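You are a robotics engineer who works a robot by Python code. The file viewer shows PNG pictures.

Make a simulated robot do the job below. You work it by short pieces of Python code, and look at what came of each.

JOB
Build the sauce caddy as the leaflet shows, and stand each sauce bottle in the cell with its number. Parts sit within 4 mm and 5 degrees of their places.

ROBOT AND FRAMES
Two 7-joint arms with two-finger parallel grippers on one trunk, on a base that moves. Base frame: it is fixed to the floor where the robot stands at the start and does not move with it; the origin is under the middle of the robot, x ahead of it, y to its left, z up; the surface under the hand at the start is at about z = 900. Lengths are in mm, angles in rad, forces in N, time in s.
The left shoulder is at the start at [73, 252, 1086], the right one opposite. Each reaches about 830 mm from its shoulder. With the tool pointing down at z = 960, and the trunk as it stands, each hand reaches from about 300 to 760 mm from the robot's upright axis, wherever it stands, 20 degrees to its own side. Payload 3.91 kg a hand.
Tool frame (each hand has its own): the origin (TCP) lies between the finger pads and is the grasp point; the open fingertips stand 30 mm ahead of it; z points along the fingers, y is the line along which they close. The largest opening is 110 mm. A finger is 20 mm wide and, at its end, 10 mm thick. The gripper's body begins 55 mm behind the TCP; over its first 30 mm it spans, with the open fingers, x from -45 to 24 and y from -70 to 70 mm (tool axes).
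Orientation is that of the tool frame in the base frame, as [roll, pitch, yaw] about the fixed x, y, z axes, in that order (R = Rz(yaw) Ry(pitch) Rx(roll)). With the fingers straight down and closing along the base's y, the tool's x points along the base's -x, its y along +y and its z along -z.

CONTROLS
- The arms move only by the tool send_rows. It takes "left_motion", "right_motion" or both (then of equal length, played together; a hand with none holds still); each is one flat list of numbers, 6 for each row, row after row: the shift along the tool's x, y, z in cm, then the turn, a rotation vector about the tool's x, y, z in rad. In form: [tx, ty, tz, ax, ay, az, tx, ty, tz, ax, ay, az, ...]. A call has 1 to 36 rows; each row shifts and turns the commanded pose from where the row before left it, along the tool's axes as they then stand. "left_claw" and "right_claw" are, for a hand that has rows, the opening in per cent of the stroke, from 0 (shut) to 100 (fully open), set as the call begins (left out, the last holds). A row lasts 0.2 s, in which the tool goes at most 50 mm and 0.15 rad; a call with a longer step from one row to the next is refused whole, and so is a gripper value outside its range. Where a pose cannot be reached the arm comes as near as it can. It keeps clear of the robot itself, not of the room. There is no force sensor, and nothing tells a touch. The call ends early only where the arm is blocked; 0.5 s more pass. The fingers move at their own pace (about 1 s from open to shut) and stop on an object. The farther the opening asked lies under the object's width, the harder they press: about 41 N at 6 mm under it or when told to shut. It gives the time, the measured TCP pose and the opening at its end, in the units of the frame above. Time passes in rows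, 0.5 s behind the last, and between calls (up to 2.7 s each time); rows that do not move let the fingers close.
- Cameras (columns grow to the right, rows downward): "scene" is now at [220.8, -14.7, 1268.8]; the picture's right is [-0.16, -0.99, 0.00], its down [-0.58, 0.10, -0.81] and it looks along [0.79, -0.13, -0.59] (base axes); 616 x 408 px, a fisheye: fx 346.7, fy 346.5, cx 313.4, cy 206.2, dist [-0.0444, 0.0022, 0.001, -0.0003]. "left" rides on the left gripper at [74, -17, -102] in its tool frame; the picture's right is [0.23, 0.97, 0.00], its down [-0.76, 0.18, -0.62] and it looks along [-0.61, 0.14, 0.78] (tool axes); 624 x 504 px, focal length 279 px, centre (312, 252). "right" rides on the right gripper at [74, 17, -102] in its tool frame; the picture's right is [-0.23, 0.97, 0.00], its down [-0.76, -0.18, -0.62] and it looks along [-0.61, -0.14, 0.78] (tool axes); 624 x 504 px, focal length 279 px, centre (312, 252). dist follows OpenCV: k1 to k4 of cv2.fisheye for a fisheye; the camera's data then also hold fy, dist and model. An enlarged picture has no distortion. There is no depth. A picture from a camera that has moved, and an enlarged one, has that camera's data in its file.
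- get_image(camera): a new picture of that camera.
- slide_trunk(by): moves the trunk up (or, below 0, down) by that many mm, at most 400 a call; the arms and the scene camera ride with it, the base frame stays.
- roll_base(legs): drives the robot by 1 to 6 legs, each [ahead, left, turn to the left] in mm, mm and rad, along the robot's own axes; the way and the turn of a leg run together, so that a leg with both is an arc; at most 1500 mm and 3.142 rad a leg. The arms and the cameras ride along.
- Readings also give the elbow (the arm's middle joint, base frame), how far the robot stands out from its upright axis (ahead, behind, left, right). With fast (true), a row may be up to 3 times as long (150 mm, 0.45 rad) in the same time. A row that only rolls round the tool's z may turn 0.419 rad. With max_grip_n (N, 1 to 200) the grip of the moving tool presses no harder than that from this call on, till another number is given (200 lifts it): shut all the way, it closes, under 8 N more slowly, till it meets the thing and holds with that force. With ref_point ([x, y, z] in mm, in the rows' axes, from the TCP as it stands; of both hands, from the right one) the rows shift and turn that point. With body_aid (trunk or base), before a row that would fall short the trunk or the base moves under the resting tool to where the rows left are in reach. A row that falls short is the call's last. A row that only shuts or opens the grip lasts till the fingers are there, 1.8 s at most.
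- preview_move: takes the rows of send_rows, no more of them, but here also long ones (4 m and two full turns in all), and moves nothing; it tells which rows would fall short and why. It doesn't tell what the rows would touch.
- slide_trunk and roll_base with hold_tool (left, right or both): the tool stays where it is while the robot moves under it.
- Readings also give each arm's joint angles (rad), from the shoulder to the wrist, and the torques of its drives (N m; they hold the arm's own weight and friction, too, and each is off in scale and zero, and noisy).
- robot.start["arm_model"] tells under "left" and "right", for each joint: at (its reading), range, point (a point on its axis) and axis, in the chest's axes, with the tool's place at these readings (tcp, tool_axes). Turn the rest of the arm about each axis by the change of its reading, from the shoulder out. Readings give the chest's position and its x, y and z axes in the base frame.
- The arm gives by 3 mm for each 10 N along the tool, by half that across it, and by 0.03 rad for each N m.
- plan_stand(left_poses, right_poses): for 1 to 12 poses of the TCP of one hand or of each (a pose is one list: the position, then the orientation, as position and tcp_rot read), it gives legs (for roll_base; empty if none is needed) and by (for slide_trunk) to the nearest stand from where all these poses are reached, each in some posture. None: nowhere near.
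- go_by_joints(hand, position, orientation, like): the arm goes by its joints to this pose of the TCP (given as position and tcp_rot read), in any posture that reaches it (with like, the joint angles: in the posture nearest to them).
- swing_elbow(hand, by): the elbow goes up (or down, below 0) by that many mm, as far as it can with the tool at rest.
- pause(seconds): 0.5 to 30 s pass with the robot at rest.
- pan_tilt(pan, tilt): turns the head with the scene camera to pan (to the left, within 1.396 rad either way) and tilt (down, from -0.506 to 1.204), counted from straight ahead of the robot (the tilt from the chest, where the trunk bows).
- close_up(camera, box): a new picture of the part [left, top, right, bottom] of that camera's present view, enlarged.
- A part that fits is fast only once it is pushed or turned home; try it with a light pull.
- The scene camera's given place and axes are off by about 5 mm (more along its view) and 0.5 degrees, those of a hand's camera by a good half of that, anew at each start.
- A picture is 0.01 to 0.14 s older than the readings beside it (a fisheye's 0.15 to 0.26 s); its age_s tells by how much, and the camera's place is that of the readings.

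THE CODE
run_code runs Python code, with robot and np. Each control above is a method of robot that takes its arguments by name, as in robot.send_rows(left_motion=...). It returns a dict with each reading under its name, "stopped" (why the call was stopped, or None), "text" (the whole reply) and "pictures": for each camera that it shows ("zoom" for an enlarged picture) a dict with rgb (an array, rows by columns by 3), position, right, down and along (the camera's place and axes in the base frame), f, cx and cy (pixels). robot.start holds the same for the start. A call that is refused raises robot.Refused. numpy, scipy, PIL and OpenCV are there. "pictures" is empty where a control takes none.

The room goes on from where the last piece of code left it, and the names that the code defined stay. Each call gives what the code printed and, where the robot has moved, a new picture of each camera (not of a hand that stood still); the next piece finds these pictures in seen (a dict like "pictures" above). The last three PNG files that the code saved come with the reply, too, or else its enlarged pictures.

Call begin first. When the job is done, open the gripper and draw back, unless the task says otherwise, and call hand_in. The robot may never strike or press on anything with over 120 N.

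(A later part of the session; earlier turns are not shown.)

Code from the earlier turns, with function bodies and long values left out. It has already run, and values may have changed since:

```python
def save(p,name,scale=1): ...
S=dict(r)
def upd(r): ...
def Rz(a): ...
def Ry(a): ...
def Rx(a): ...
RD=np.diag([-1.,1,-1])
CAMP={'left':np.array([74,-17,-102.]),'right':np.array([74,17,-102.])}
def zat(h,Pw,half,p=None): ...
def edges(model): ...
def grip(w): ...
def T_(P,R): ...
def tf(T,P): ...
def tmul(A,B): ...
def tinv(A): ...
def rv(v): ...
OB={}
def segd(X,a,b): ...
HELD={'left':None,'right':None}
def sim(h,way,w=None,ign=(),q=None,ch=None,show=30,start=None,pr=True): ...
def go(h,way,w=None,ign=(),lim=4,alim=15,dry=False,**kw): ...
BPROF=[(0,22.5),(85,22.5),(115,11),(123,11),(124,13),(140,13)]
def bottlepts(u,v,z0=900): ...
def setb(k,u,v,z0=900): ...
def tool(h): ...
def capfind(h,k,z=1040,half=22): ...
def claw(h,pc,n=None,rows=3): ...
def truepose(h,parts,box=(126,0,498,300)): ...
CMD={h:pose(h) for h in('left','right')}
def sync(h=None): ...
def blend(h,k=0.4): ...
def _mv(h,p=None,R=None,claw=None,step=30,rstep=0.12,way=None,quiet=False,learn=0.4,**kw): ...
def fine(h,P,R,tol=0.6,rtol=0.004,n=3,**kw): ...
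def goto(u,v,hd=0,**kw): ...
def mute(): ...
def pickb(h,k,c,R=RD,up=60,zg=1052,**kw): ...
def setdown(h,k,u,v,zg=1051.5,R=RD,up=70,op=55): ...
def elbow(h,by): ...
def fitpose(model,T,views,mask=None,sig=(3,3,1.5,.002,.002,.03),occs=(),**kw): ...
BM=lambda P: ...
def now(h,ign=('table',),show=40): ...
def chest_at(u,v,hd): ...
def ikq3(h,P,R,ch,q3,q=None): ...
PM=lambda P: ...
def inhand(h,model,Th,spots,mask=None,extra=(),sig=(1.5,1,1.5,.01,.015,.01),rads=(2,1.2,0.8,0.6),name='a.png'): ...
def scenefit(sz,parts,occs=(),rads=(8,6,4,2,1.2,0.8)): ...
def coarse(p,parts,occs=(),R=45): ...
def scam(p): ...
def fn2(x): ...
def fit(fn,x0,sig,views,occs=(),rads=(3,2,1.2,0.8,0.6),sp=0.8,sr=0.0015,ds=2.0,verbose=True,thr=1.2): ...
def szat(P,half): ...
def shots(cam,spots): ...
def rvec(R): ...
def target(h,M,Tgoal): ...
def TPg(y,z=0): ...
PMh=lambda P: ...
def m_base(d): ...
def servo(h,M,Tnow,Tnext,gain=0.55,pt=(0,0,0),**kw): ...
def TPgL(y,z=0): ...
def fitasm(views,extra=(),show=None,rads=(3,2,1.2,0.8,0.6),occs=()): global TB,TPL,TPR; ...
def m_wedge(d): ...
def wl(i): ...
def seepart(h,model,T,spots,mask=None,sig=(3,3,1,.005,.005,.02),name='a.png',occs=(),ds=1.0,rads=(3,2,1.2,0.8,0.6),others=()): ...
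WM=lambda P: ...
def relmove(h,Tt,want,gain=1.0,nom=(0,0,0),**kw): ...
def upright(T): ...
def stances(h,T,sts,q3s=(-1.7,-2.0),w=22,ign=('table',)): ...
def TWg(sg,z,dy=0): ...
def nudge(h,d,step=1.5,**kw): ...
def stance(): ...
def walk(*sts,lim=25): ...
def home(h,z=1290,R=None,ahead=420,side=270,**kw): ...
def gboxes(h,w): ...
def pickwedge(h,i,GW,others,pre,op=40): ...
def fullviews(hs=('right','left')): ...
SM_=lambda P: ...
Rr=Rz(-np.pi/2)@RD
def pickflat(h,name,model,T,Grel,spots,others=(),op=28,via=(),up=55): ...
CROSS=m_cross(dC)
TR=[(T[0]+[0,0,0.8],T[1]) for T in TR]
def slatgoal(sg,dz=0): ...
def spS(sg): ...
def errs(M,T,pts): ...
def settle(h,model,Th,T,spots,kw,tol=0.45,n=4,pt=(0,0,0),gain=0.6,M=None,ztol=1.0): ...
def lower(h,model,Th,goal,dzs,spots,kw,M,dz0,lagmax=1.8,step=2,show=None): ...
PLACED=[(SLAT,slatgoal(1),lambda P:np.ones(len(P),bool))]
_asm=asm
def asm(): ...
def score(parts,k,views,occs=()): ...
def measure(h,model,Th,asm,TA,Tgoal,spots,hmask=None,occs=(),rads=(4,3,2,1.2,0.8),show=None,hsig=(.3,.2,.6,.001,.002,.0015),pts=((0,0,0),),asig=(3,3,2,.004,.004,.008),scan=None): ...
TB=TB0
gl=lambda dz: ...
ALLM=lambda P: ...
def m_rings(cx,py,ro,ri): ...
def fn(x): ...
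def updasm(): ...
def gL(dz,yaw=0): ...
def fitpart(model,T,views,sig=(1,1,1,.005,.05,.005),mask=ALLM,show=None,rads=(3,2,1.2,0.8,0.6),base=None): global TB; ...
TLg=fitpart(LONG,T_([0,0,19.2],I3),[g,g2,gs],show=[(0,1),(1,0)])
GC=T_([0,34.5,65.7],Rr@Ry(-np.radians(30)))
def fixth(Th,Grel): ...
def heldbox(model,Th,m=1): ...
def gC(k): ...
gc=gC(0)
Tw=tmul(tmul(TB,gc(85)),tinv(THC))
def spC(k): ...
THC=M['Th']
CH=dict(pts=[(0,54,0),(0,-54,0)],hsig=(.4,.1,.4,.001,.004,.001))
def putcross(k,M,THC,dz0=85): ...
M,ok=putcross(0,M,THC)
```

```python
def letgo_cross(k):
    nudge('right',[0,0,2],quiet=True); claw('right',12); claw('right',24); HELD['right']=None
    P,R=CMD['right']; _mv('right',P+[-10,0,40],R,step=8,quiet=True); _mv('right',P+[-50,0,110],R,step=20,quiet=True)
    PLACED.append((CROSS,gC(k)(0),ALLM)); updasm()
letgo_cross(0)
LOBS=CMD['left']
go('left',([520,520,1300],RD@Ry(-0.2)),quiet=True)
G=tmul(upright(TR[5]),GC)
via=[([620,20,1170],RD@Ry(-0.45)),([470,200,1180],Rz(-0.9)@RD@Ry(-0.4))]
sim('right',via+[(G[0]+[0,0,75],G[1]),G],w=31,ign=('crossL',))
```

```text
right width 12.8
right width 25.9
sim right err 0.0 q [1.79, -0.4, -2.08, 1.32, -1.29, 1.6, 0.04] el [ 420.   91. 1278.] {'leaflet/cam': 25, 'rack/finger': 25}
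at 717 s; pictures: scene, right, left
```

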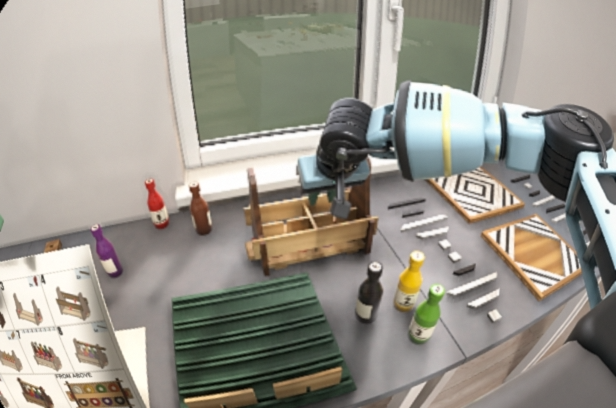

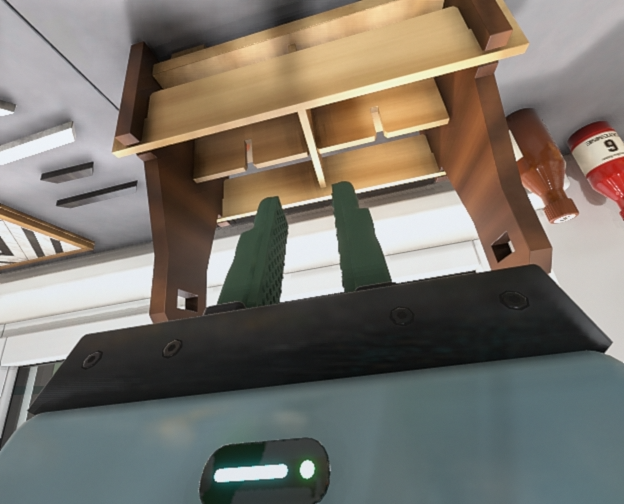

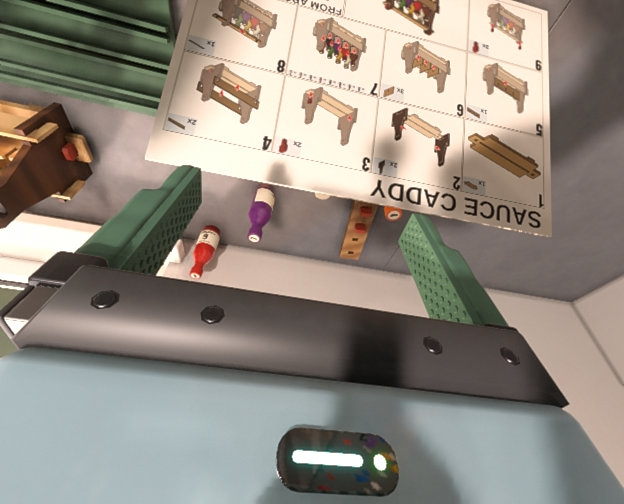

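```python
go('right',via[0],quiet=True)
walk((120,262,0.0)); upd(robot.pan_tilt(pan=-0.38,tilt=0.62))
def getcross(name,T,k,via):
    Th=pickflat('right',name,CROSS,T,GC,[([0,0,40],100)],via=via,up=95)
    Th=inhand('right',CROSS,fixth(Th,GC),[([0,20,35],90)],sig=(1,.5,1,.005,.01,.005),name=None); print(tinv(Th)[0])
    HELD['right']=heldbox(CROSS,Th); Tw=tmul(tmul(TB,gC(k)(85)),tinv(Th))
    go('right',[([500,130,1150],Rz(0.5)@CMD['right'][1]),(Tw[0]+[-130,0,60],Tw[1])],quiet=True); HELD['right']=None
    go('right',[(Tw[0]+[-40,0,15],Tw[1]),Tw],step=15); now('right')
    return Th
THC=getcross('crossL',TR[5],1,via[1:])
go('left',([600,250,1215],Rz(-0.85)@RD@Ry(-0.3)))
CH2=dict(pts=[(0,54,0),(0,-54,0)],hsig=(1.5,.3,1.5,.004,.01,.003),scan=(3,0,3))
M=measure('right',CROSS,THC,asm(),TB,gC(1)(85),spC(1),show=[(0,0),(2,0)],**CH2); print(tinv(M['Th'])[0])
```

```text
stance [125.51 258.22  -0.  ]
right at [ 435.7  269.7 1047.8] err [ 0.5 -0.9 -1. ] [-2.  1.  2.] w 30.9 q [2.0, -0.16, -1.99, 1.68, -1.22, 1.62, 0.1] el [ 439.   85. 1345.]
fit inliers ['88/108'] med 0.057 cam shifts [0.]
d [-0.3  -0.79  0.13] [ 0.  -2.7  0.2] sd [0.15 0.64 0.8 ]
sim right err 0.0 q [1.86, -0.21, -2.11, 1.62, -1.32, 1.52, 0.12] el [ 445.  102. 1300.] {'rack/finger': 25, 'leaflet/cam': 26}
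corr [-0.85  0.1   1.11]
right at [ 434.1  267.5 1004.1] err [-0.7 -2.8 -0. ] [-3.  3.  3.] w 30.9 q [1.93, -0.19, -2.07, 1.65, -1.27, 1.55, 0.11] el [ 442.   97. 1321.]
fit inliers ['100/113'] med 0.041 cam shifts [0.]
d [-0.8  -1.19 -0.36] [ 0.3 -0.8  0.3] sd [0.16 0.85 0.52]
corr [-0.02  1.07 -0.58]
right at [434.5 269.6 973.3] err [-0.3 -1.3 -0.5] [-3.  5.  4.] w 30.9 q [1.87, -0.22, -2.11, 1.61, -1.32, 1.51, 0.12] el [ 446.  103. 1300.]
fit inliers ['107/117'] med 0.049 cam shifts [0.]
d [ 0.11 -0.23 -0.47] [0.1 1.2 0.8] sd [0.16 0.93 0.44]
grasp err [0.36 1.23 0.23]
right width 5.0
right at [ 434.2  270.6 1068.8] err [-0.   0.2 -0.2] [-4.  3.  2.] w 5.0 q [2.04, -0.14, -1.96, 1.68, -1.19, 1.64, 0.09] el [ 438.   82. 1362.]
fit inliers ['61/62'] med 0.042 cam shifts [0.]
inhand d [0.25 0.33 0.04] [-3.7  0.8 -1.3] sd [0.59 0.11 0.83] [2.4 7.1 3.6]
[-0.06 35.62 66.05]
right at [ 761.1   39.8 1076.4] err [-0.4 -1.   0.9] [-1. -2. -3.] w 5.0 q [1.92, 0.52, -2.03, 1.33, -1.72, 0.93, -2.22] el [ 423. -133. 1317.]
now {'panelL/body': 31, 'panelL/finger': 34}
left at [ 600.   249.8 1216.6] err [-0.  -0.2  1.6] [ 2. -6.  1.] w 110.0 q [2.04, 0.27, -1.63, 1.51, 1.78, -1.35, 0.4] el [ 438.  575. 1367.]
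scan [ 0.6  0.  -1.4]
fit inliers ['530/829', '1750/2483', '1595/2331'] med 0.124 cam shifts [0.  2.9 1.2]
asm d [0.1 1.2 0.4] [-0.  1. -1.] hand d [ 0.2 -0.5 -0.4] [ 4. -7.  0.] ERR [[-0.69, -1.89, 0.52], [-0.69, -2.32, 1.64]] rot [ -3.3 -10.4  -4. ]
[ 0.15 34.81 65.98]
at 742 s; pictures: scene, right, left, m.png, a.png
```

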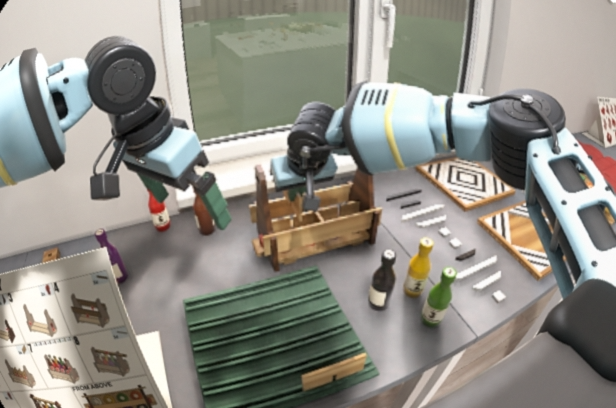

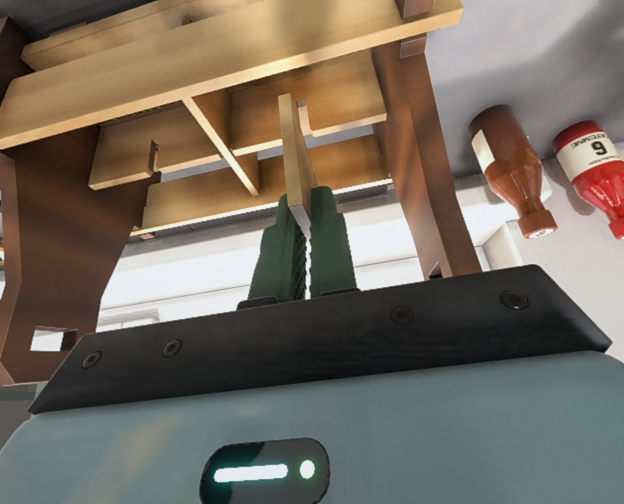

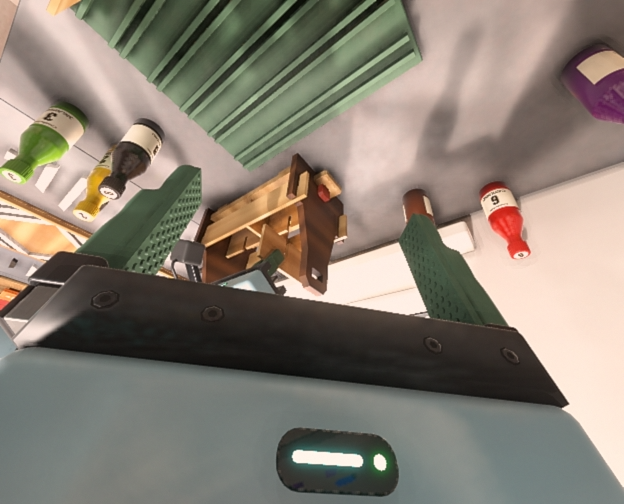

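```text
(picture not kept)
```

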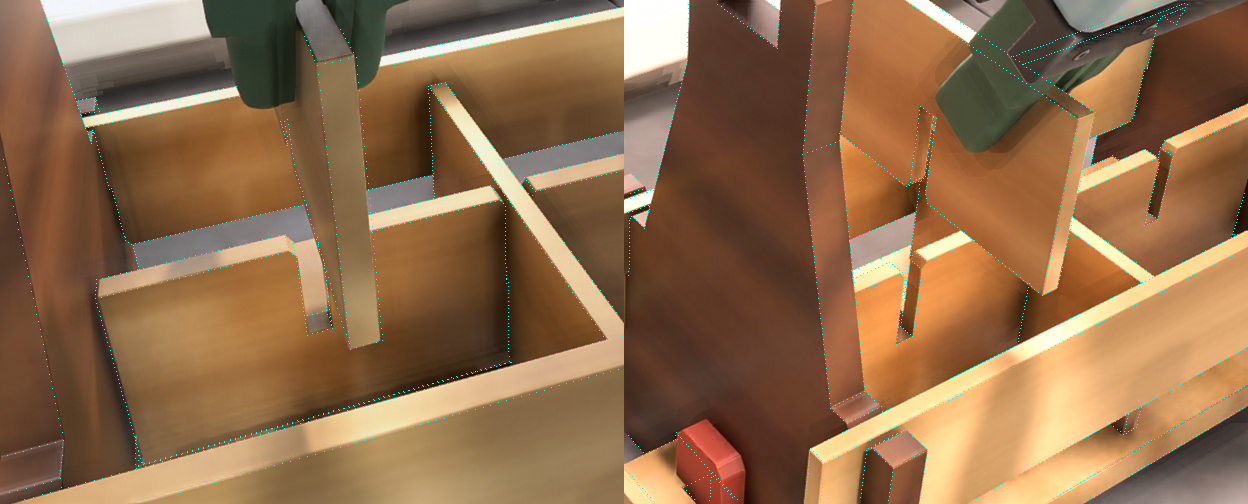

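```python
def refit_dividers(M):
    global TLg
    oc=[M['parts'][-1][:2],(grip(S['right_width']),M['Tt'])]; A0=M['A']; b=_asm()+PLACED[:2]; mov=PLACED[2:]; n=len(mov)
    def f(x):
        A=(A0[0]+x[:3],rv(x[3:6])@A0[1]); q=x[6:].reshape(n,6)
        return [(m,tmul(A,t),mk) for m,t,mk in b]+[(m,tmul(A,(t[0]+d[:3],rv(d[3:])@t[1])),mk) for (m,t,mk),d in zip(mov,q)]
    x,sd,vw=fit(f,np.zeros(6+6*n),np.r_[1,1,1,.002,.002,.002,[.7,.7,.3,.01,.01,.008]*n],M['vw'],occs=oc,rads=(1.5,1.2,.8,.6)); q=x[6:].reshape(n,6)
    for i,d in enumerate(q):
        m,t,mk=PLACED[2+i]; PLACED[2+i]=(m,(t[0]+d[:3],rv(d[3:])@t[1]),mk); print(PLACED[2+i][1][0],(d[3:]*1000).round(0))
    TLg=PLACED[2][1]
refit_dividers(M)
M=measure('right',CROSS,THC,asm(),TB,gC(1)(85),spC(1),**dict(CH2,scan=None)); THC=M['Th']; print(tinv(THC)[0])
M,ok=putcross(1,M,THC); print(ok,tool('right')[0]-CMD['right'][0])
```

```text
fit inliers ['557/678', '1653/2279', '1420/2067'] med 0.108 cam shifts [0.  0.8 0.3]
[ 0.56 -0.57 19.07] [-2.  6. -1.]
[ 0.66  0.02 24.34] [ 5.  1. -2.]
fit inliers ['624/829', '1778/2484', '1615/2335'] med 0.11 cam shifts [0.  2.2 0.9]
asm d [0.2 1.2 0.3] [-1.  1. -1.] hand d [ 0.1 -0.5 -0.3] [ 4. -7.  1.] ERR [[-1.07, -1.59, 0.48], [-1.08, -2.0, 1.63]] rot [ -2.9 -10.7  -3.8]
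[ 0.15 34.91 66.14]
fit inliers ['614/720', '1716/2444', '1550/2285'] med 0.111 cam shifts [0.  1.1 0.5]
asm d [0.6 0.6 0. ] [-0.  0.  1.] hand d [ 0.1  0.3 -0.3] [-1.  1.  0.] ERR [[-0.66, -0.31, 0.27], [-0.66, -0.8, 0.33]] rot [ 1.6 -0.5 -4.5]
fit inliers ['617/725', '1720/2442', '1519/2283'] med 0.111 cam shifts [0.  1.4 0.6]
asm d [ 0.7  0.8 -0.4] [ 0.  1. -1.] hand d [ 0.   0.3 -0.2] [-1.  0.  0.] ERR [[0.38, -0.84, -0.08], [0.38, -1.29, 0.02]] rot [ 1.5 -0.9 -4.2]
fit inliers ['628/715', '1702/2421', '1545/2275'] med 0.11 cam shifts [0.  0.6 0.4]
asm d [ 0.   1.5 -0. ] [0. 1. 1.] hand d [ 0.1  0.3 -0.3] [-1.  1.  0.] ERR [[-0.32, 0.44, 0.04], [-0.32, 0.94, 0.07]] rot [ 1.1 -0.2  4.6]
fit inliers ['633/717', '1715/2428', '1532/2273'] med 0.108 cam shifts [0.  0.8 0.4]
asm d [-0.   1.4  0. ] [0. 1. 1.] hand d [ 0.   0.3 -0.3] [-1.  1.  0.] ERR [[-0.29, 0.28, -0.09], [-0.29, 0.74, -0.05]] rot [ 1.4 -0.4  4.2]
fit inliers ['621/728', '1672/2444', '1523/2286'] med 0.113 cam shifts [0.  1.3 0.7]
asm d [-0.1  1.3 -0.1] [-0.  1. -1.] hand d [ 0.   0.3 -0.2] [-1. -1.  0.] ERR [[0.19, -0.9, -0.39], [0.19, -1.08, -0.51]] rot [-4.   1.1 -1.6]
fit inliers ['545/691', '1559/2289', '1467/2214'] med 0.115 cam shifts [0.  1.6 0.8]
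asm d [-0.2  1.7 -0.3] [-1.  1. -0.] hand d [ 0.1  0.2 -0.2] [-1.  1. -0.] ERR [[-0.0, 0.36, 0.62], [-0.0, 0.19, 0.3]] rot [-3.6  2.9 -1.6]
fit inliers ['322/410', '1316/1906', '1063/1674'] med 0.135 cam shifts [0.  0.6 0.6]
asm d [ 0.4  1.7 -0.9] [1. 2. 1.] hand d [-0.2  0.2 -0.1] [-1. -1.  0.] ERR [[-0.12, -0.77, -0.73], [-0.12, -1.1, -0.88]] rot [-5.1  1.4 -3.1]
fit inliers ['337/415', '1316/1907', '1046/1679'] med 0.134 cam shifts [0.  0.9 0.5]
asm d [ 0.2  1.6 -0.9] [1. 3. 1.] hand d [-0.5  0.1  0.1] [-1. -2. -0.] ERR [[0.48, -0.9, -0.75], [0.48, -1.19, -0.7]] rot [-4.7 -0.4 -2.7]
fit inliers ['328/426', '1329/1931', '1073/1689'] med 0.134 cam shifts [0.  0.7 0.5]
asm d [ 0.6  2.  -0.2] [1. 1. 1.] hand d [-0.3  0.1 -0.1] [-0. -1.  0.] ERR [[0.09, -0.98, 0.35], [0.09, -1.32, 0.31]] rot [-4.9  0.4 -3.1]
fit inliers ['321/407', '1266/1924', '1064/1679'] med 0.138 cam shifts [0.  0.3 0.3]
asm d [0.6 2.  0. ] [ 2. -1.  2.] hand d [-0.2  0.1  0. ] [-0.  2.  0.] ERR [[-0.58, 0.56, 0.52], [-0.58, 0.14, 0.37]] rot [ 3.2  1.4 -3.9]
fit inliers ['257/321', '1065/1691', '1007/1582'] med 0.147 cam shifts [0.  0.3 0.5]
asm d [ 1.3  1.2 -0. ] [ 2. -2.  1.] hand d [-0.   0.1 -0. ] [-0.  2.  0.] ERR [[-0.52, 0.64, -0.08], [-0.52, 0.3, -0.45]] rot [ 2.7  3.4 -3.2]
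fit inliers ['145/201', '920/1538', '865/1362'] med 0.137 cam shifts [0.  0.3 0.3]
asm d [ 2.1  1.  -0.3] [ 2. -3.  1.] hand d [0.1 0.  0.1] [0. 0. 0.] ERR [[-1.08, 1.04, 1.16], [-1.08, 0.73, 0.93]] rot [ 2.5  2.1 -2.9]
fit inliers ['132/151', '873/1475', '788/1245'] med 0.136 cam shifts [0.  0.8 0.5]
asm d [1.8 1.5 0. ] [ 2. -3.  2.] hand d [-0.6  0.1  0.2] [-0. -3.  0.] ERR [[-0.8, 1.55, -0.26], [-0.8, 0.82, -0.23]] rot [ 0.9 -0.3 -6.7]
True [-0.73  0.91  1.75]
at 758 s; pictures: scene, right, m.png, a.png
```

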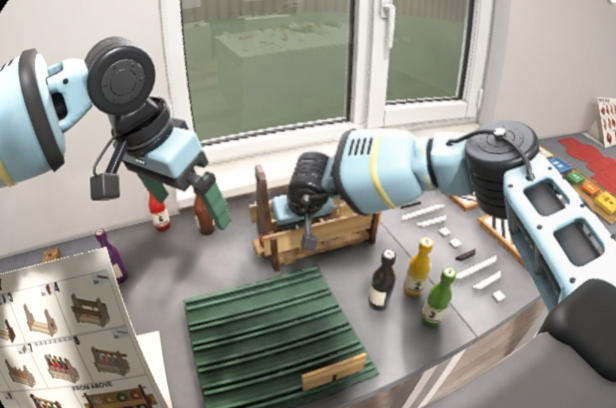

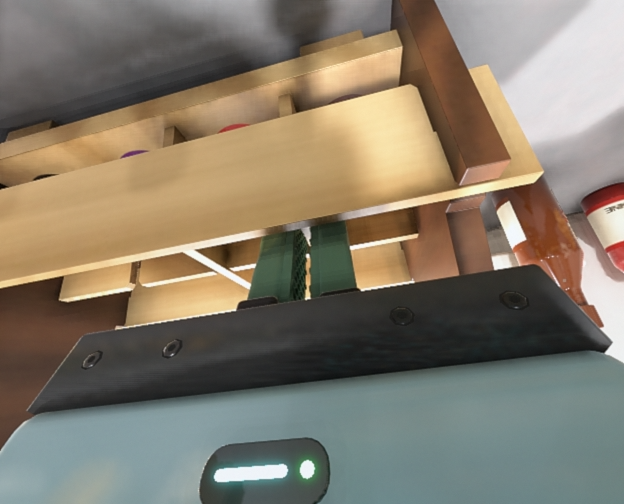

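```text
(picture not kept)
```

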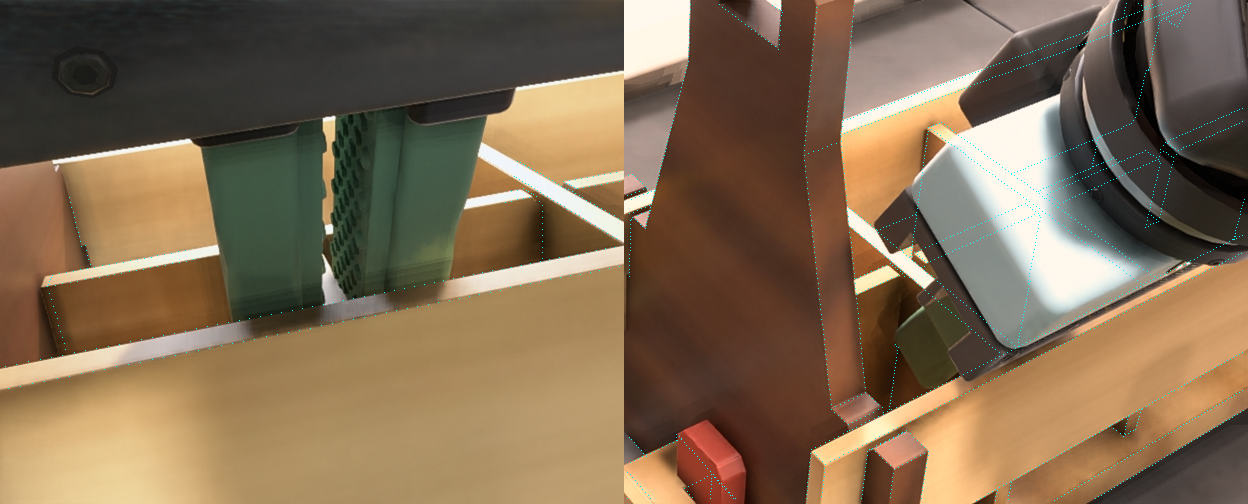

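```python
letgo_cross(1)
go('left',([520,560,1300],RD@Ry(-0.2)),quiet=True)
go('right',([620,20,1170],RD@Ry(-0.45)),quiet=True)
walk((122,175,0.0)); upd(robot.pan_tilt(pan=-0.35,tilt=0.62))
THC=getcross('crossR',TR[4],-1,[([470,110,1180],Rz(-0.9)@RD@Ry(-0.4))])
go('left',([620,170,1215],Rz(-0.95)@RD@Ry(-0.3)))
M=measure('right',CROSS,THC,asm(),TB,gC(-1)(85),spC(-1),**CH2)
refit_dividers(M)
M=measure('right',CROSS,M['Th'],asm(),TB,gC(-1)(85),spC(-1),show=[(0,0),(2,0)],**dict(CH2,scan=None)); THC=M['Th']; print(tinv(THC)[0])
```

```text
right width 12.9
right width 26.0
stance [122.46 178.86   0.  ]
right at [ 437.1  132.3 1050.2] err [1.1 1.4 1.4] [-3. -2.  1.] w 31.0 q [2.12, -0.05, -2.1, 1.83, -1.19, 1.48, 0.07] el [ 432.  -31. 1384.]
fit inliers ['78/110'] med 0.07 cam shifts [0.]
d [-0.58 -1.71  0.09] [ 0.2 -3.   0.7] sd [0.15 0.66 0.77]
sim right err 0.0 q [1.98, -0.11, -2.22, 1.79, -1.3, 1.38, 0.12] el [ 444.  -14. 1334.] {'rack/finger': 25}
corr [-1.75 -3.1  -1.3 ]
right at [ 435.3  130.  1002.7] err [ 0.1  0.7 -0.7] [-4. -3.  1.] w 31.0 q [2.03, -0.1, -2.18, 1.81, -1.26, 1.41, 0.1] el [ 436.  -21. 1356.]
fit inliers ['85/114'] med 0.078 cam shifts [0.]
d [-0.4  -0.88 -0.44] [ 0.3 -1.2  0.9] sd [0.17 1.   0.53]
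corr [-0.39 -1.68  0.72]
right at [435.9 127.4 973.6] err [ 0.9 -0.9 -0.2] [ 1. -6.  0.] w 31.0 q [1.98, -0.11, -2.23, 1.79, -1.31, 1.37, 0.12] el [ 441.  -14. 1338.]
fit inliers ['97/116'] med 0.052 cam shifts [0.]
d [ 0.66  0.19 -0.42] [-0.2  0.3 -1.4] sd [0.16 0.95 0.48]
grasp err [ 0.25 -1.12  0.62]
right width 5.2
right at [ 436.4  129.2 1069.4] err [1.8 0.7 0.2] [ 1. -4.  1.] w 5.2 q [2.16, -0.03, -2.09, 1.86, -1.16, 1.49, 0.06] el [ 427.  -41. 1397.]
fit inliers ['65/66'] med 0.05 cam shifts [0.]
inhand d [0.15 0.26 0.18] [-2.7  2.9 -1.3] sd [0.59 0.11 0.84] [2.4 7.  3.6]
[-0.07 33.55 66.44]
right at [ 765.4  -75.9 1074.2] err [ 0.7 -0.5 -1.7] [-1. -1. -3.] w 5.2 q [1.96, 0.54, -2.13, 1.29, -1.61, 0.85, -2.32] el [ 414. -224. 1326.]
now {'panelR/body': 27, 'panelR/finger': 31}
left at [ 621.1  170.3 1215.8] err [1.1 0.3 0.8] [ 0. -1.  4.] w 110.0 q [2.01, 0.25, -1.62, 1.39, 1.81, -1.36, 0.21] el [ 435.  483. 1365.]
scan [ 0.6  0.  -0.6]
fit inliers ['471/788', '1318/2085', '1541/2637'] med 0.157 cam shifts [0.  1.8 0.7]
asm d [-0.8  2.4  0.2] [ 3. -0.  7.] hand d [ 0.8  0.1 -1.3] [ 1. -2.  2.] ERR [[-0.1, -1.68, -1.24], [-0.11, -2.97, -0.87]] rot [ -5.   -3.4 -12. ]
fit inliers ['486/639', '1434/1869', '1807/2286'] med 0.101 cam shifts [0.  3.6 1.2]
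[ 0.21  0.8  19.09] [ 2. -1.  3.]
[ 0.39 -0.07 24.07] [-16.   2.  -3.]
[ 0.45 58.63 23.99] [-4.  2. -1.]
fit inliers ['631/799', '1639/2087', '2108/2640'] med 0.104 cam shifts [0.  0.5 0.3]
asm d [-0.1  1.8 -0.2] [2. 1. 3.] hand d [-0.  -0.   0.3] [-1.  4.  1.] ERR [[-0.21, -2.8, -1.02], [-0.21, -3.71, -0.98]] rot [-1.5 -0.4 -8.4]
[-0.13 32.55 65.94]
at 795 s; pictures: scene, right, left, m.png, a.png
```

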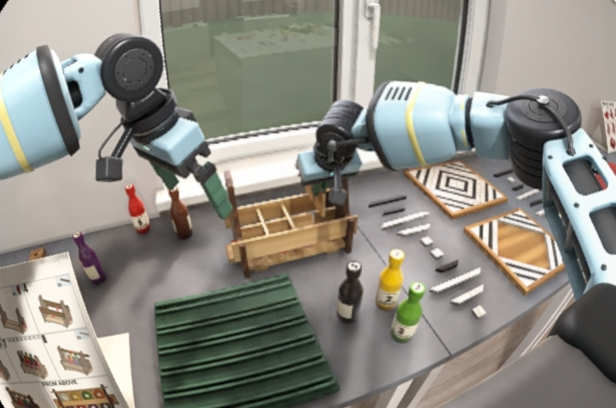

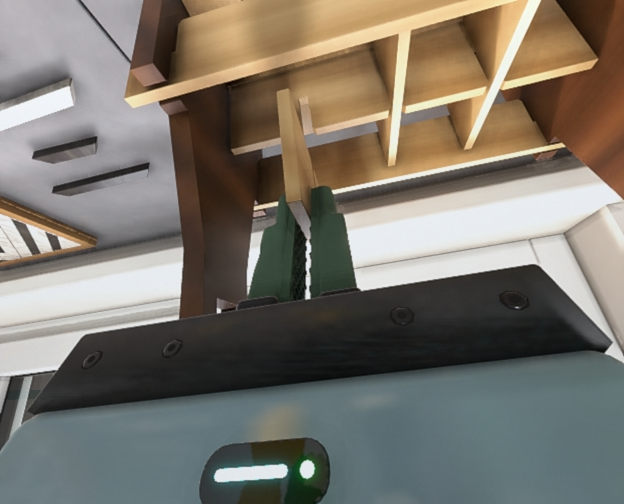

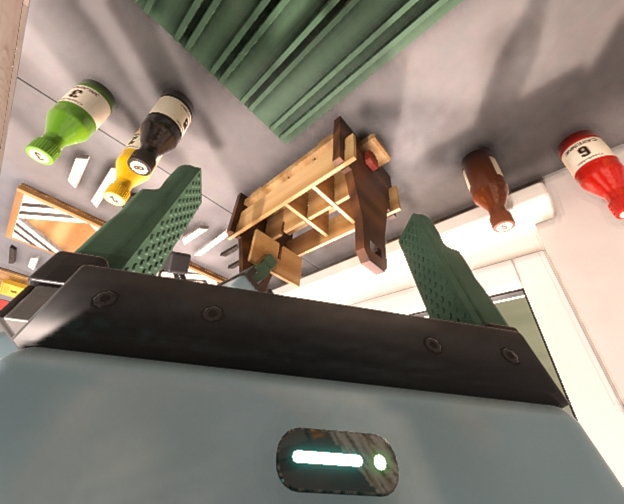

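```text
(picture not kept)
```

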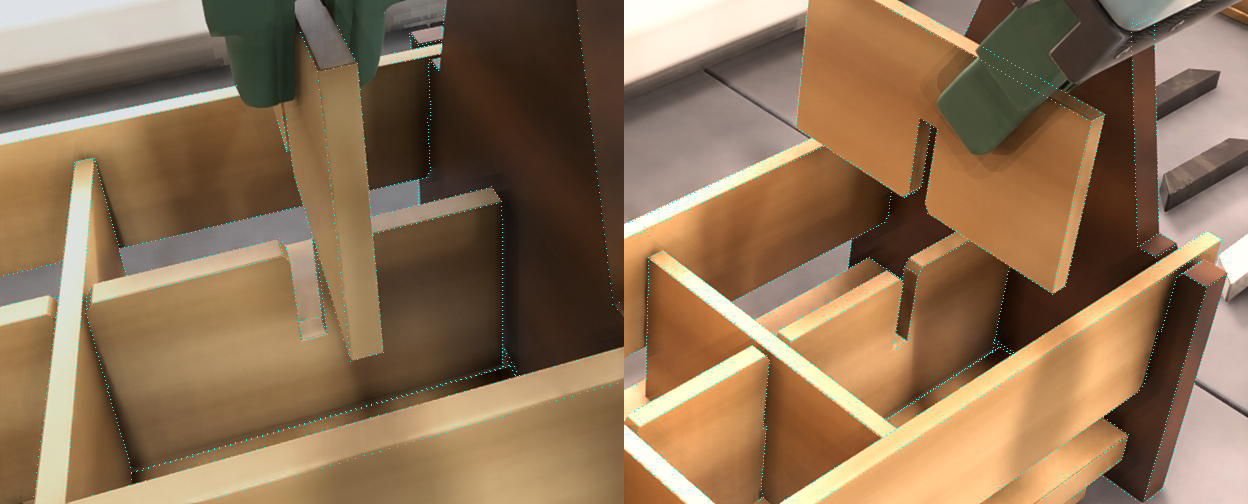

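```python
TB=T_(np.r_[M['A'][0][:2],900],Rz(rvec(M['A'][1])[2])); updasm()
q,e,wst=sim('right',[tmul(tmul(TB,gC(-1)(0)),tinv(THC))],w=26,show=40)
assert min(v for k,v in wst.items() if k[0].startswith('b') and k[0]!='base')>15
import io,contextlib
def hush(f,*a,**k):
    buf=io.StringIO()
    try:
        with contextlib.redirect_stdout(buf): r=f(*a,**k)
    finally:
        for l in buf.getvalue().split('\n'):
            if 'ERR' in l: print(l[l.index('ERR'):])
            elif any(t in l for t in('LAG','STOP','BIG','near','grasp','width','cap','stance')): print(l)
    return r
M,ok=hush(putcross,-1,M,THC); print(ok,tool('right')[0]-CMD['right'][0])
```

```text
sim right err 0.0 q [1.82, 0.49, -2.18, 1.22, -1.7, 0.72, -2.25] el [ 426. -211. 1283.] {'pl1/finger': 4, 'pl2/finger': 6, 'panelR/body': 7, 'panelR/finger': 20, 'pl3/finger': 23, 'pl1/body': 36, 'b8/cam': 38, 'panelR/fore': 63}
ERR [[-0.31, -0.81, -1.31], [-0.31, -0.82, -1.49]] rot [-1.4  1.7 -0. ]
ERR [[0.26, -0.03, -0.29], [0.26, 0.02, -0.4]] rot [-0.1  1.   0.4]
ERR [[-0.66, -0.28, -0.02], [-0.66, -0.29, -0.0]] rot [-1.1 -0.1 -0.1]
ERR [[-0.75, 0.43, 1.56], [-0.75, 0.31, 1.45]] rot [ 0.6  1.  -1.2]
ERR [[-0.73, 0.53, 0.07], [-0.73, 0.38, -0.11]] rot [ 0.6  1.7 -1.4]
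ERR [[-0.73, 0.55, 0.28], [-0.73, 0.45, 0.1]] rot [ 1.   1.7 -0.9]
ERR [[-0.24, 0.1, 0.32], [-0.24, -0.08, 0.07]] rot [ 0.5  2.3 -1.7]
ERR [[-0.18, -0.34, -0.55], [-0.18, -0.61, -0.89]] rot [ 1.2  3.2 -2.5]
ERR [[0.25, 0.09, 1.14], [0.25, -0.05, 0.79]] rot [ 1.2  3.3 -1.3]
ERR [[-0.29, -0.02, 0.14], [-0.29, -0.12, -0.35]] rot [ 0.6  4.6 -0.9]
True [ 0.34 -0.86  0.72]
at 809 s; pictures: scene, right, m.png, a.png
```

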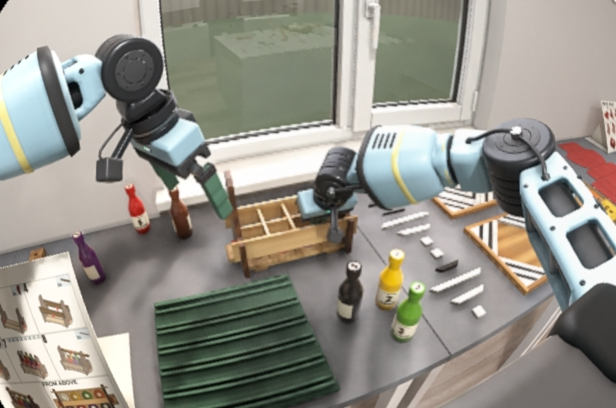

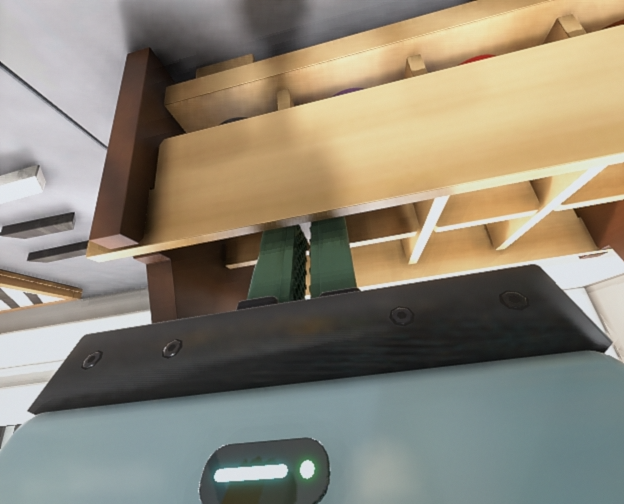

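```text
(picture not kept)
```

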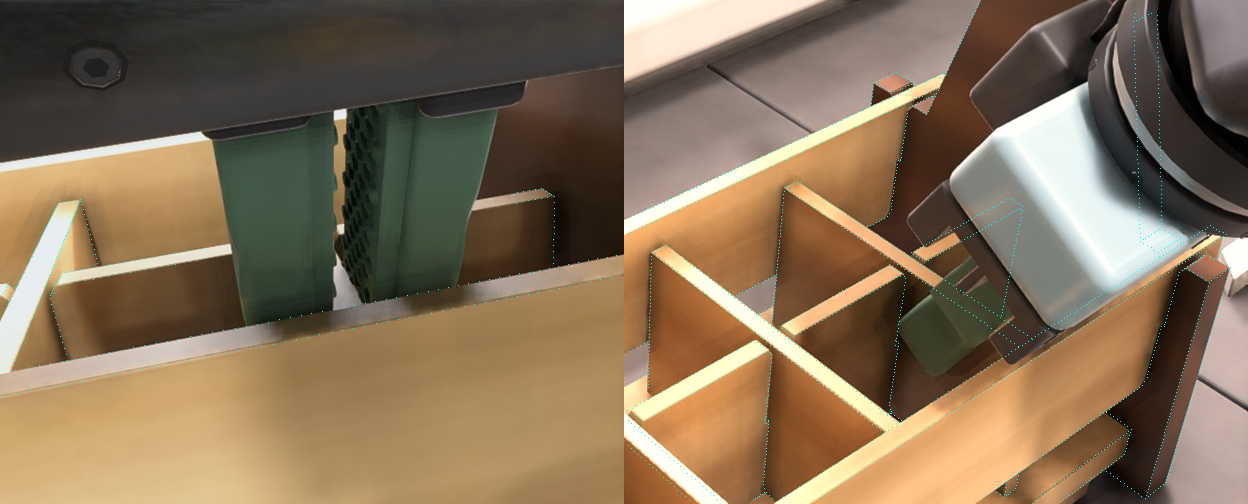

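```python
import inspect
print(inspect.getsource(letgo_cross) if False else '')
letgo_cross(-1)
print(tool('right'),stance())
```

```text

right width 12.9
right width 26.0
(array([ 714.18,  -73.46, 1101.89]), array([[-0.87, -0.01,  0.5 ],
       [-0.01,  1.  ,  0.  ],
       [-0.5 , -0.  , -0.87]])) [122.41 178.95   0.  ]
at 816 s; pictures: scene, right
```

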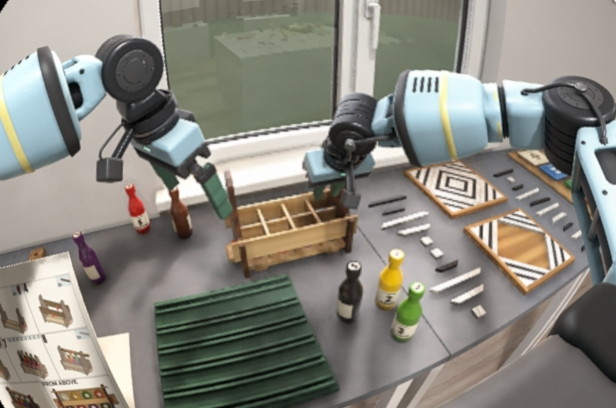

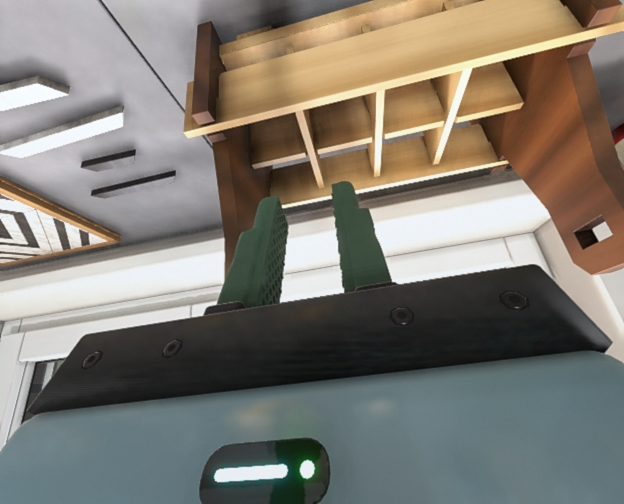

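```python
import inspect
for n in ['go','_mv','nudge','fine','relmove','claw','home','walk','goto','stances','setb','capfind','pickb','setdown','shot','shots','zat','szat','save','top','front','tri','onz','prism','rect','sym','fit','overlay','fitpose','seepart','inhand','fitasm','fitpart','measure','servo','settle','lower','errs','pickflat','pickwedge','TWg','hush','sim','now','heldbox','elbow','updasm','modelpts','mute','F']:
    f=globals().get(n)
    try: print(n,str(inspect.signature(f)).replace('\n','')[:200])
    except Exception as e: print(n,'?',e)
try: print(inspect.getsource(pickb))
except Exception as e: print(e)
for k,v in OB.items(): print(k,np.shape(v),np.min(v,0).round(),np.max(v,0).round())
print(HELD)
```

```text
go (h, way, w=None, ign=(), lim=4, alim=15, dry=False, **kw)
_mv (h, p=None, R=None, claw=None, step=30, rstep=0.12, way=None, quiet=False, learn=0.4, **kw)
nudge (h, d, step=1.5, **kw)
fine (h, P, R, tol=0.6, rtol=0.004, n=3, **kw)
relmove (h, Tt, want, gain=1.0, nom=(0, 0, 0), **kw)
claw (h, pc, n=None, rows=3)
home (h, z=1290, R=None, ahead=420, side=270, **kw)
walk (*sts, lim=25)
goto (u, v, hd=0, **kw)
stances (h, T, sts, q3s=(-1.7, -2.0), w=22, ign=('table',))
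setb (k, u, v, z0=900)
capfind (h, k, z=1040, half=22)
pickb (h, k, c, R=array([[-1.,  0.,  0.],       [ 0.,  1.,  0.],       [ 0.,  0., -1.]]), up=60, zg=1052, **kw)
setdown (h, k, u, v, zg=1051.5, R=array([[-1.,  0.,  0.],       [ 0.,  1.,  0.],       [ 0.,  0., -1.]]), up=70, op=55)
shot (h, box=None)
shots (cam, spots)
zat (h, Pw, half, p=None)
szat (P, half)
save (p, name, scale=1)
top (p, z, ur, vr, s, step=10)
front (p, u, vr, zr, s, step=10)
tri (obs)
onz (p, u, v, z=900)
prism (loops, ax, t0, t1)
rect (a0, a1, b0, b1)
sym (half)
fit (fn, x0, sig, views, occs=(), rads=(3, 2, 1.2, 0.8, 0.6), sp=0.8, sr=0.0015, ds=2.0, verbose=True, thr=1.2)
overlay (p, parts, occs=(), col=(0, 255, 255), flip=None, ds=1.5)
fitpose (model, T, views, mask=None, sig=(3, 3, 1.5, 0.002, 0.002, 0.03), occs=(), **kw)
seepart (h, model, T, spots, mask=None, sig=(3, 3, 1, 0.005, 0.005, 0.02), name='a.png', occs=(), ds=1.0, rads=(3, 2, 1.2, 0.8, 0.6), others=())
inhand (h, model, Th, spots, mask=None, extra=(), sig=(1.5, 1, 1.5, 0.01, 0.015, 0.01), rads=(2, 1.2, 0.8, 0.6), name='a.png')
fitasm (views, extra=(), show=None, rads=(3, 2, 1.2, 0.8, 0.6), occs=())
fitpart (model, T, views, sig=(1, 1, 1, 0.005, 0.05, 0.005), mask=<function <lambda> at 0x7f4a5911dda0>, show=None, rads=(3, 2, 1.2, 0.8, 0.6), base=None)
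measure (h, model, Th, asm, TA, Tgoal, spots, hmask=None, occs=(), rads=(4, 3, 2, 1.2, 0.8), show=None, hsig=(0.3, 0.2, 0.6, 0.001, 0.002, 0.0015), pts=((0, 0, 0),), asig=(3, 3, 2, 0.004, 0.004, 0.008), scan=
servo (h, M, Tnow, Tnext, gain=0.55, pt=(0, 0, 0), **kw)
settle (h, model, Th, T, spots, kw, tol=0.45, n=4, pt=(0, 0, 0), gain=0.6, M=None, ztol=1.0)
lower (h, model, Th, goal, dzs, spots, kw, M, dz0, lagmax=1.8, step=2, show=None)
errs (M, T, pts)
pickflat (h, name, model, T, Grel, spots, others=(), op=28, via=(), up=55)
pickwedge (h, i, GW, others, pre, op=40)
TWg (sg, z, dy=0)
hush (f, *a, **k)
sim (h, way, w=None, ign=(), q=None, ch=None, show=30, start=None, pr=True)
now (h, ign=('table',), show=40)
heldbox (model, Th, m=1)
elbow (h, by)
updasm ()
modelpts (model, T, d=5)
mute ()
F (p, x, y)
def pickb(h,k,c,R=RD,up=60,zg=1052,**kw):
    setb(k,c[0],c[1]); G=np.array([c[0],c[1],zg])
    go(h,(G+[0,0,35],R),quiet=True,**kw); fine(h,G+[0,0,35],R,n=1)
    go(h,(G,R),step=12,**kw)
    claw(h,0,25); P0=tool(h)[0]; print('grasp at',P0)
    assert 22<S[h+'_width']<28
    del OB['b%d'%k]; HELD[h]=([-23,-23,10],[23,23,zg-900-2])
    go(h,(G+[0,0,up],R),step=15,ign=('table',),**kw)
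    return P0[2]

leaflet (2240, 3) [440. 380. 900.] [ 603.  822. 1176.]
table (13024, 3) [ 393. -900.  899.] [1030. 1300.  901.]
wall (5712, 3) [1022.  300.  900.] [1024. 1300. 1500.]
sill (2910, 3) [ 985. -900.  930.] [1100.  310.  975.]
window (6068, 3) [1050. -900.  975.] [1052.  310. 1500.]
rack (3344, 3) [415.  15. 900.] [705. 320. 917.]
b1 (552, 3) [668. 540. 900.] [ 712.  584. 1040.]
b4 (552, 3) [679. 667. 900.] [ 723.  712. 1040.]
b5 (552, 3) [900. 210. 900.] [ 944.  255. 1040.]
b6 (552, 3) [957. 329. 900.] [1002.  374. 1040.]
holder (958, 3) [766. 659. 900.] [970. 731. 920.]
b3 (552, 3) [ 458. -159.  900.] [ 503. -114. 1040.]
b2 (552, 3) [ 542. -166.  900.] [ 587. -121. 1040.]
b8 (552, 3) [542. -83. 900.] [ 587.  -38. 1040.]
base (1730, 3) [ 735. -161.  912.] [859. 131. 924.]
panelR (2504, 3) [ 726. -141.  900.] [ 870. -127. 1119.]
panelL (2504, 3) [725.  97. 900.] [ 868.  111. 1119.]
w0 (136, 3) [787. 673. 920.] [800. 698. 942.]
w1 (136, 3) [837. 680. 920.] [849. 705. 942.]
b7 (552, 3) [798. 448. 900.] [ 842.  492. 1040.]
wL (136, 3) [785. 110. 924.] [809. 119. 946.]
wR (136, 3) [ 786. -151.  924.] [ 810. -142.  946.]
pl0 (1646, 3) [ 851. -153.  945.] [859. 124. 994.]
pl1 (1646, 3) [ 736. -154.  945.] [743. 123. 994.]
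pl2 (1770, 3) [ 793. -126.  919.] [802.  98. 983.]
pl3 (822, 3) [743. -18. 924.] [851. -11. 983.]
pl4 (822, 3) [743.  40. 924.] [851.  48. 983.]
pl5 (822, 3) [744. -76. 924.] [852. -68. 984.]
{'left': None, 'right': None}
at 816 s; pictures: none, as the robot has not moved
```

```python
print(gboxes('right',25))
```

```text
{'finger': [([-10.5, 12.5, 0], [10.5, 23.0, 30.3]), ([-10.5, -23.0, 0], [10.5, -12.5, 30.3]), ([-13, 12.5, -55], [13, 31.5, 0]), ([-13, -31.5, -55], [13, -12.5, 0])], 'body': [([-25, -72, -110], [25, 72, -54]), ([-46, -45, -108], [-24, 45, -60]), ([-38, -38, -165], [38, 38, -108])], 'cam': [([25, -12, -148], [85, np.float64(29.0), -108]), ([60, np.float64(-2.0), -130], [100, np.float64(36.0), -88])]}
at 816 s; pictures: none, as the robot has not moved
```

```python
print(BPROF, CAMP)
go('left',([520,560,1300],RD@Ry(-0.2)),quiet=True)
go('right',[([690,-73,1160],None),([620,-100,1240],Rr)],claw=50)
CELL={1:(28.9,86.9),2:(28.9,28.9),3:(28.9,-28.9),4:(28.9,-86.9),5:(-28.9,86.9),6:(-28.9,28.9),7:(-28.9,-28.9),8:(-28.9,-86.9)}
def cellw(k,z=0): return tf(TB,[*CELL[k],z])
for nm,P in (('b3',[480,-136,1052]),('b3up',[480,-136,1230]),('b2',[565,-144,1052]),('c2 up',cellw(2,330)),('c2',cellw(2,176)),('c3 up',cellw(3,330)),('c8up',cellw(8,330))):
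    print(nm); stances('right',(np.array(P,float),Rr),[(228,110,0),(228,200,0),(228,200,0.2)],q3s=(-1.7,))
```

```text
[(0, 22.5), (85, 22.5), (115, 11), (123, 11), (124, 13), (140, 13)] {'left': array([  74.,  -17., -102.]), 'right': array([  74.,   17., -102.])}
right at [ 621.  -101.1 1240.2] err [ 1.  -1.1  0.2] [ 2. -0. -1.] w 55.0 q [2.34, 0.64, -2.13, 1.4, -1.04, 1.55, -0.97] el [ 353. -253. 1422.]
b3
(228, 110, 0) [None]
(228, 200, 0) [('b3', 140, [1.7, 1.5, -1.7, 2.5, -1.6, 1.5, -0.6])]
(228, 200, 0.2) [None]
b3up
(228, 110, 0) [('b3', 259, [2.4, 1.1, -1.7, 2.4, -1.0, 1.7, -0.3])]
(228, 200, 0) [('b3', 256, [2.4, 1.3, -1.7, 2.3, -1.1, 1.8, -0.5])]
(228, 200, 0.2) [None]
b2
(228, 110, 0) [('b2', 140, [1.7, 1.0, -1.7, 2.2, -1.6, 1.5, -0.4])]
(228, 200, 0) [('b2', 140, [1.7, 1.3, -1.7, 2.2, -1.6, 1.5, -0.7])]
(228, 200, 0.2) [('b2', 140, [1.7, 1.6, -1.7, 2.3, -1.6, 1.5, -0.6])]
c2 up
(228, 110, 0) [('window', 163, [2.0, -0.1, -1.7, 0.4, -1.3, 1.8, -1.1])]
(228, 200, 0) [('window', 163, [2.0, 0.2, -1.7, 0.7, -1.3, 1.8, -1.1])]
(228, 200, 0.2) [('window', 163, [2.0, 0.6, -1.7, 1.1, -1.3, 1.8, -0.9])]
c2
(228, 110, 0) [('panelL', 108, [1.7, 0.1, -1.7, 0.7, -1.4, 1.5, -0.9])]
(228, 200, 0) [('panelL', 108, [1.7, 0.3, -1.7, 0.9, -1.5, 1.5, -1.0])]
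(228, 200, 0.2) [('panelL', 108, [1.8, 0.7, -1.7, 1.3, -1.5, 1.5, -0.8])]
c3 up
(228, 110, 0) [('window', 162, [2.0, 0.1, -1.7, 0.6, -1.3, 1.8, -1.1])]
(228, 200, 0) [('window', 162, [2.0, 0.3, -1.7, 0.7, -1.4, 1.8, -1.2])]
(228, 200, 0.2) [('window', 162, [2.0, 0.7, -1.7, 1.1, -1.4, 1.8, -1.0])]
c8up
(228, 110, 0) [('window', 219, [2.0, 0.5, -1.7, 1.2, -1.3, 1.7, -0.9])]
(228, 200, 0) [('window', 219, [2.0, 0.6, -1.7, 1.2, -1.3, 1.8, -1.0])]
(228, 200, 0.2) [('b3', 203, [2.1, 1.0, -1.7, 1.4, -1.4, 1.8, -0.9])]
at 824 s; pictures: scene, right, left
```

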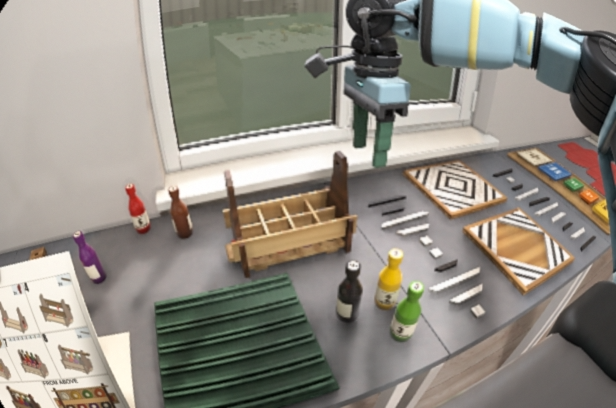

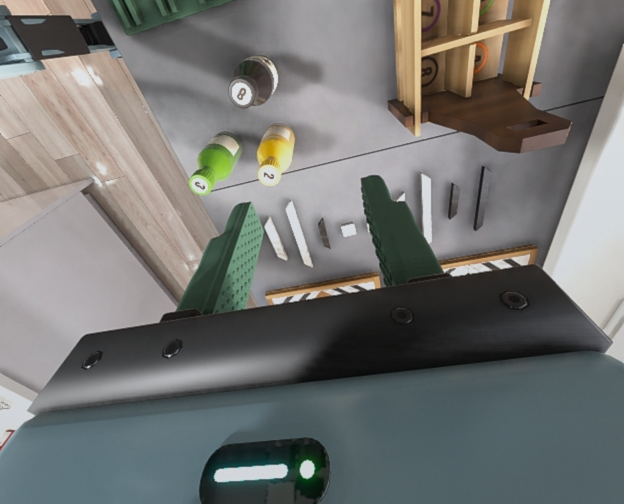

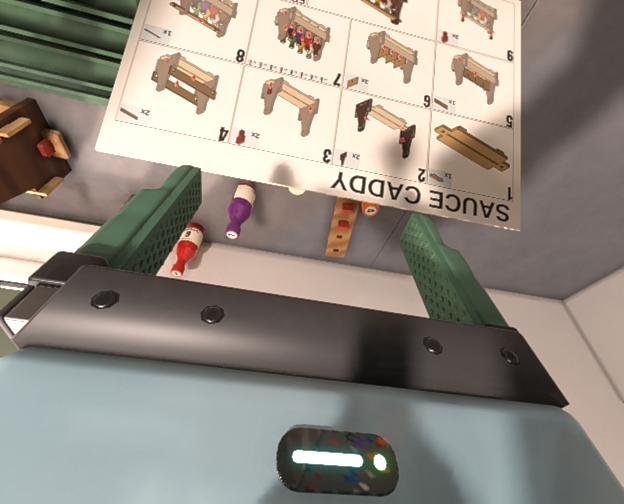

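```python
go('right',([560,-100,1260],Rr),quiet=True)
go('left',([440,560,1320],RD@Ry(-0.2)),quiet=True)
walk((214,195,0))
go('right',([790,-85,1190],Rr@Ry(0.25)))
p=zat('right',tf(TB,[0,0,60]),150)
save(p['rgb'][::-1,::-1],'a.png')
```

```text
stance [207.84 190.71   0.  ]
right at [ 791.3  -85.2 1189.5] err [ 1.3 -0.2 -0.5] [-3.  2.  1.] w 55.0 q [2.1, 0.56, -2.01, 0.99, -0.94, 1.5, -1.23] el [ 495. -212. 1360.]
at 832 s; pictures: scene, right, left, a.png
```

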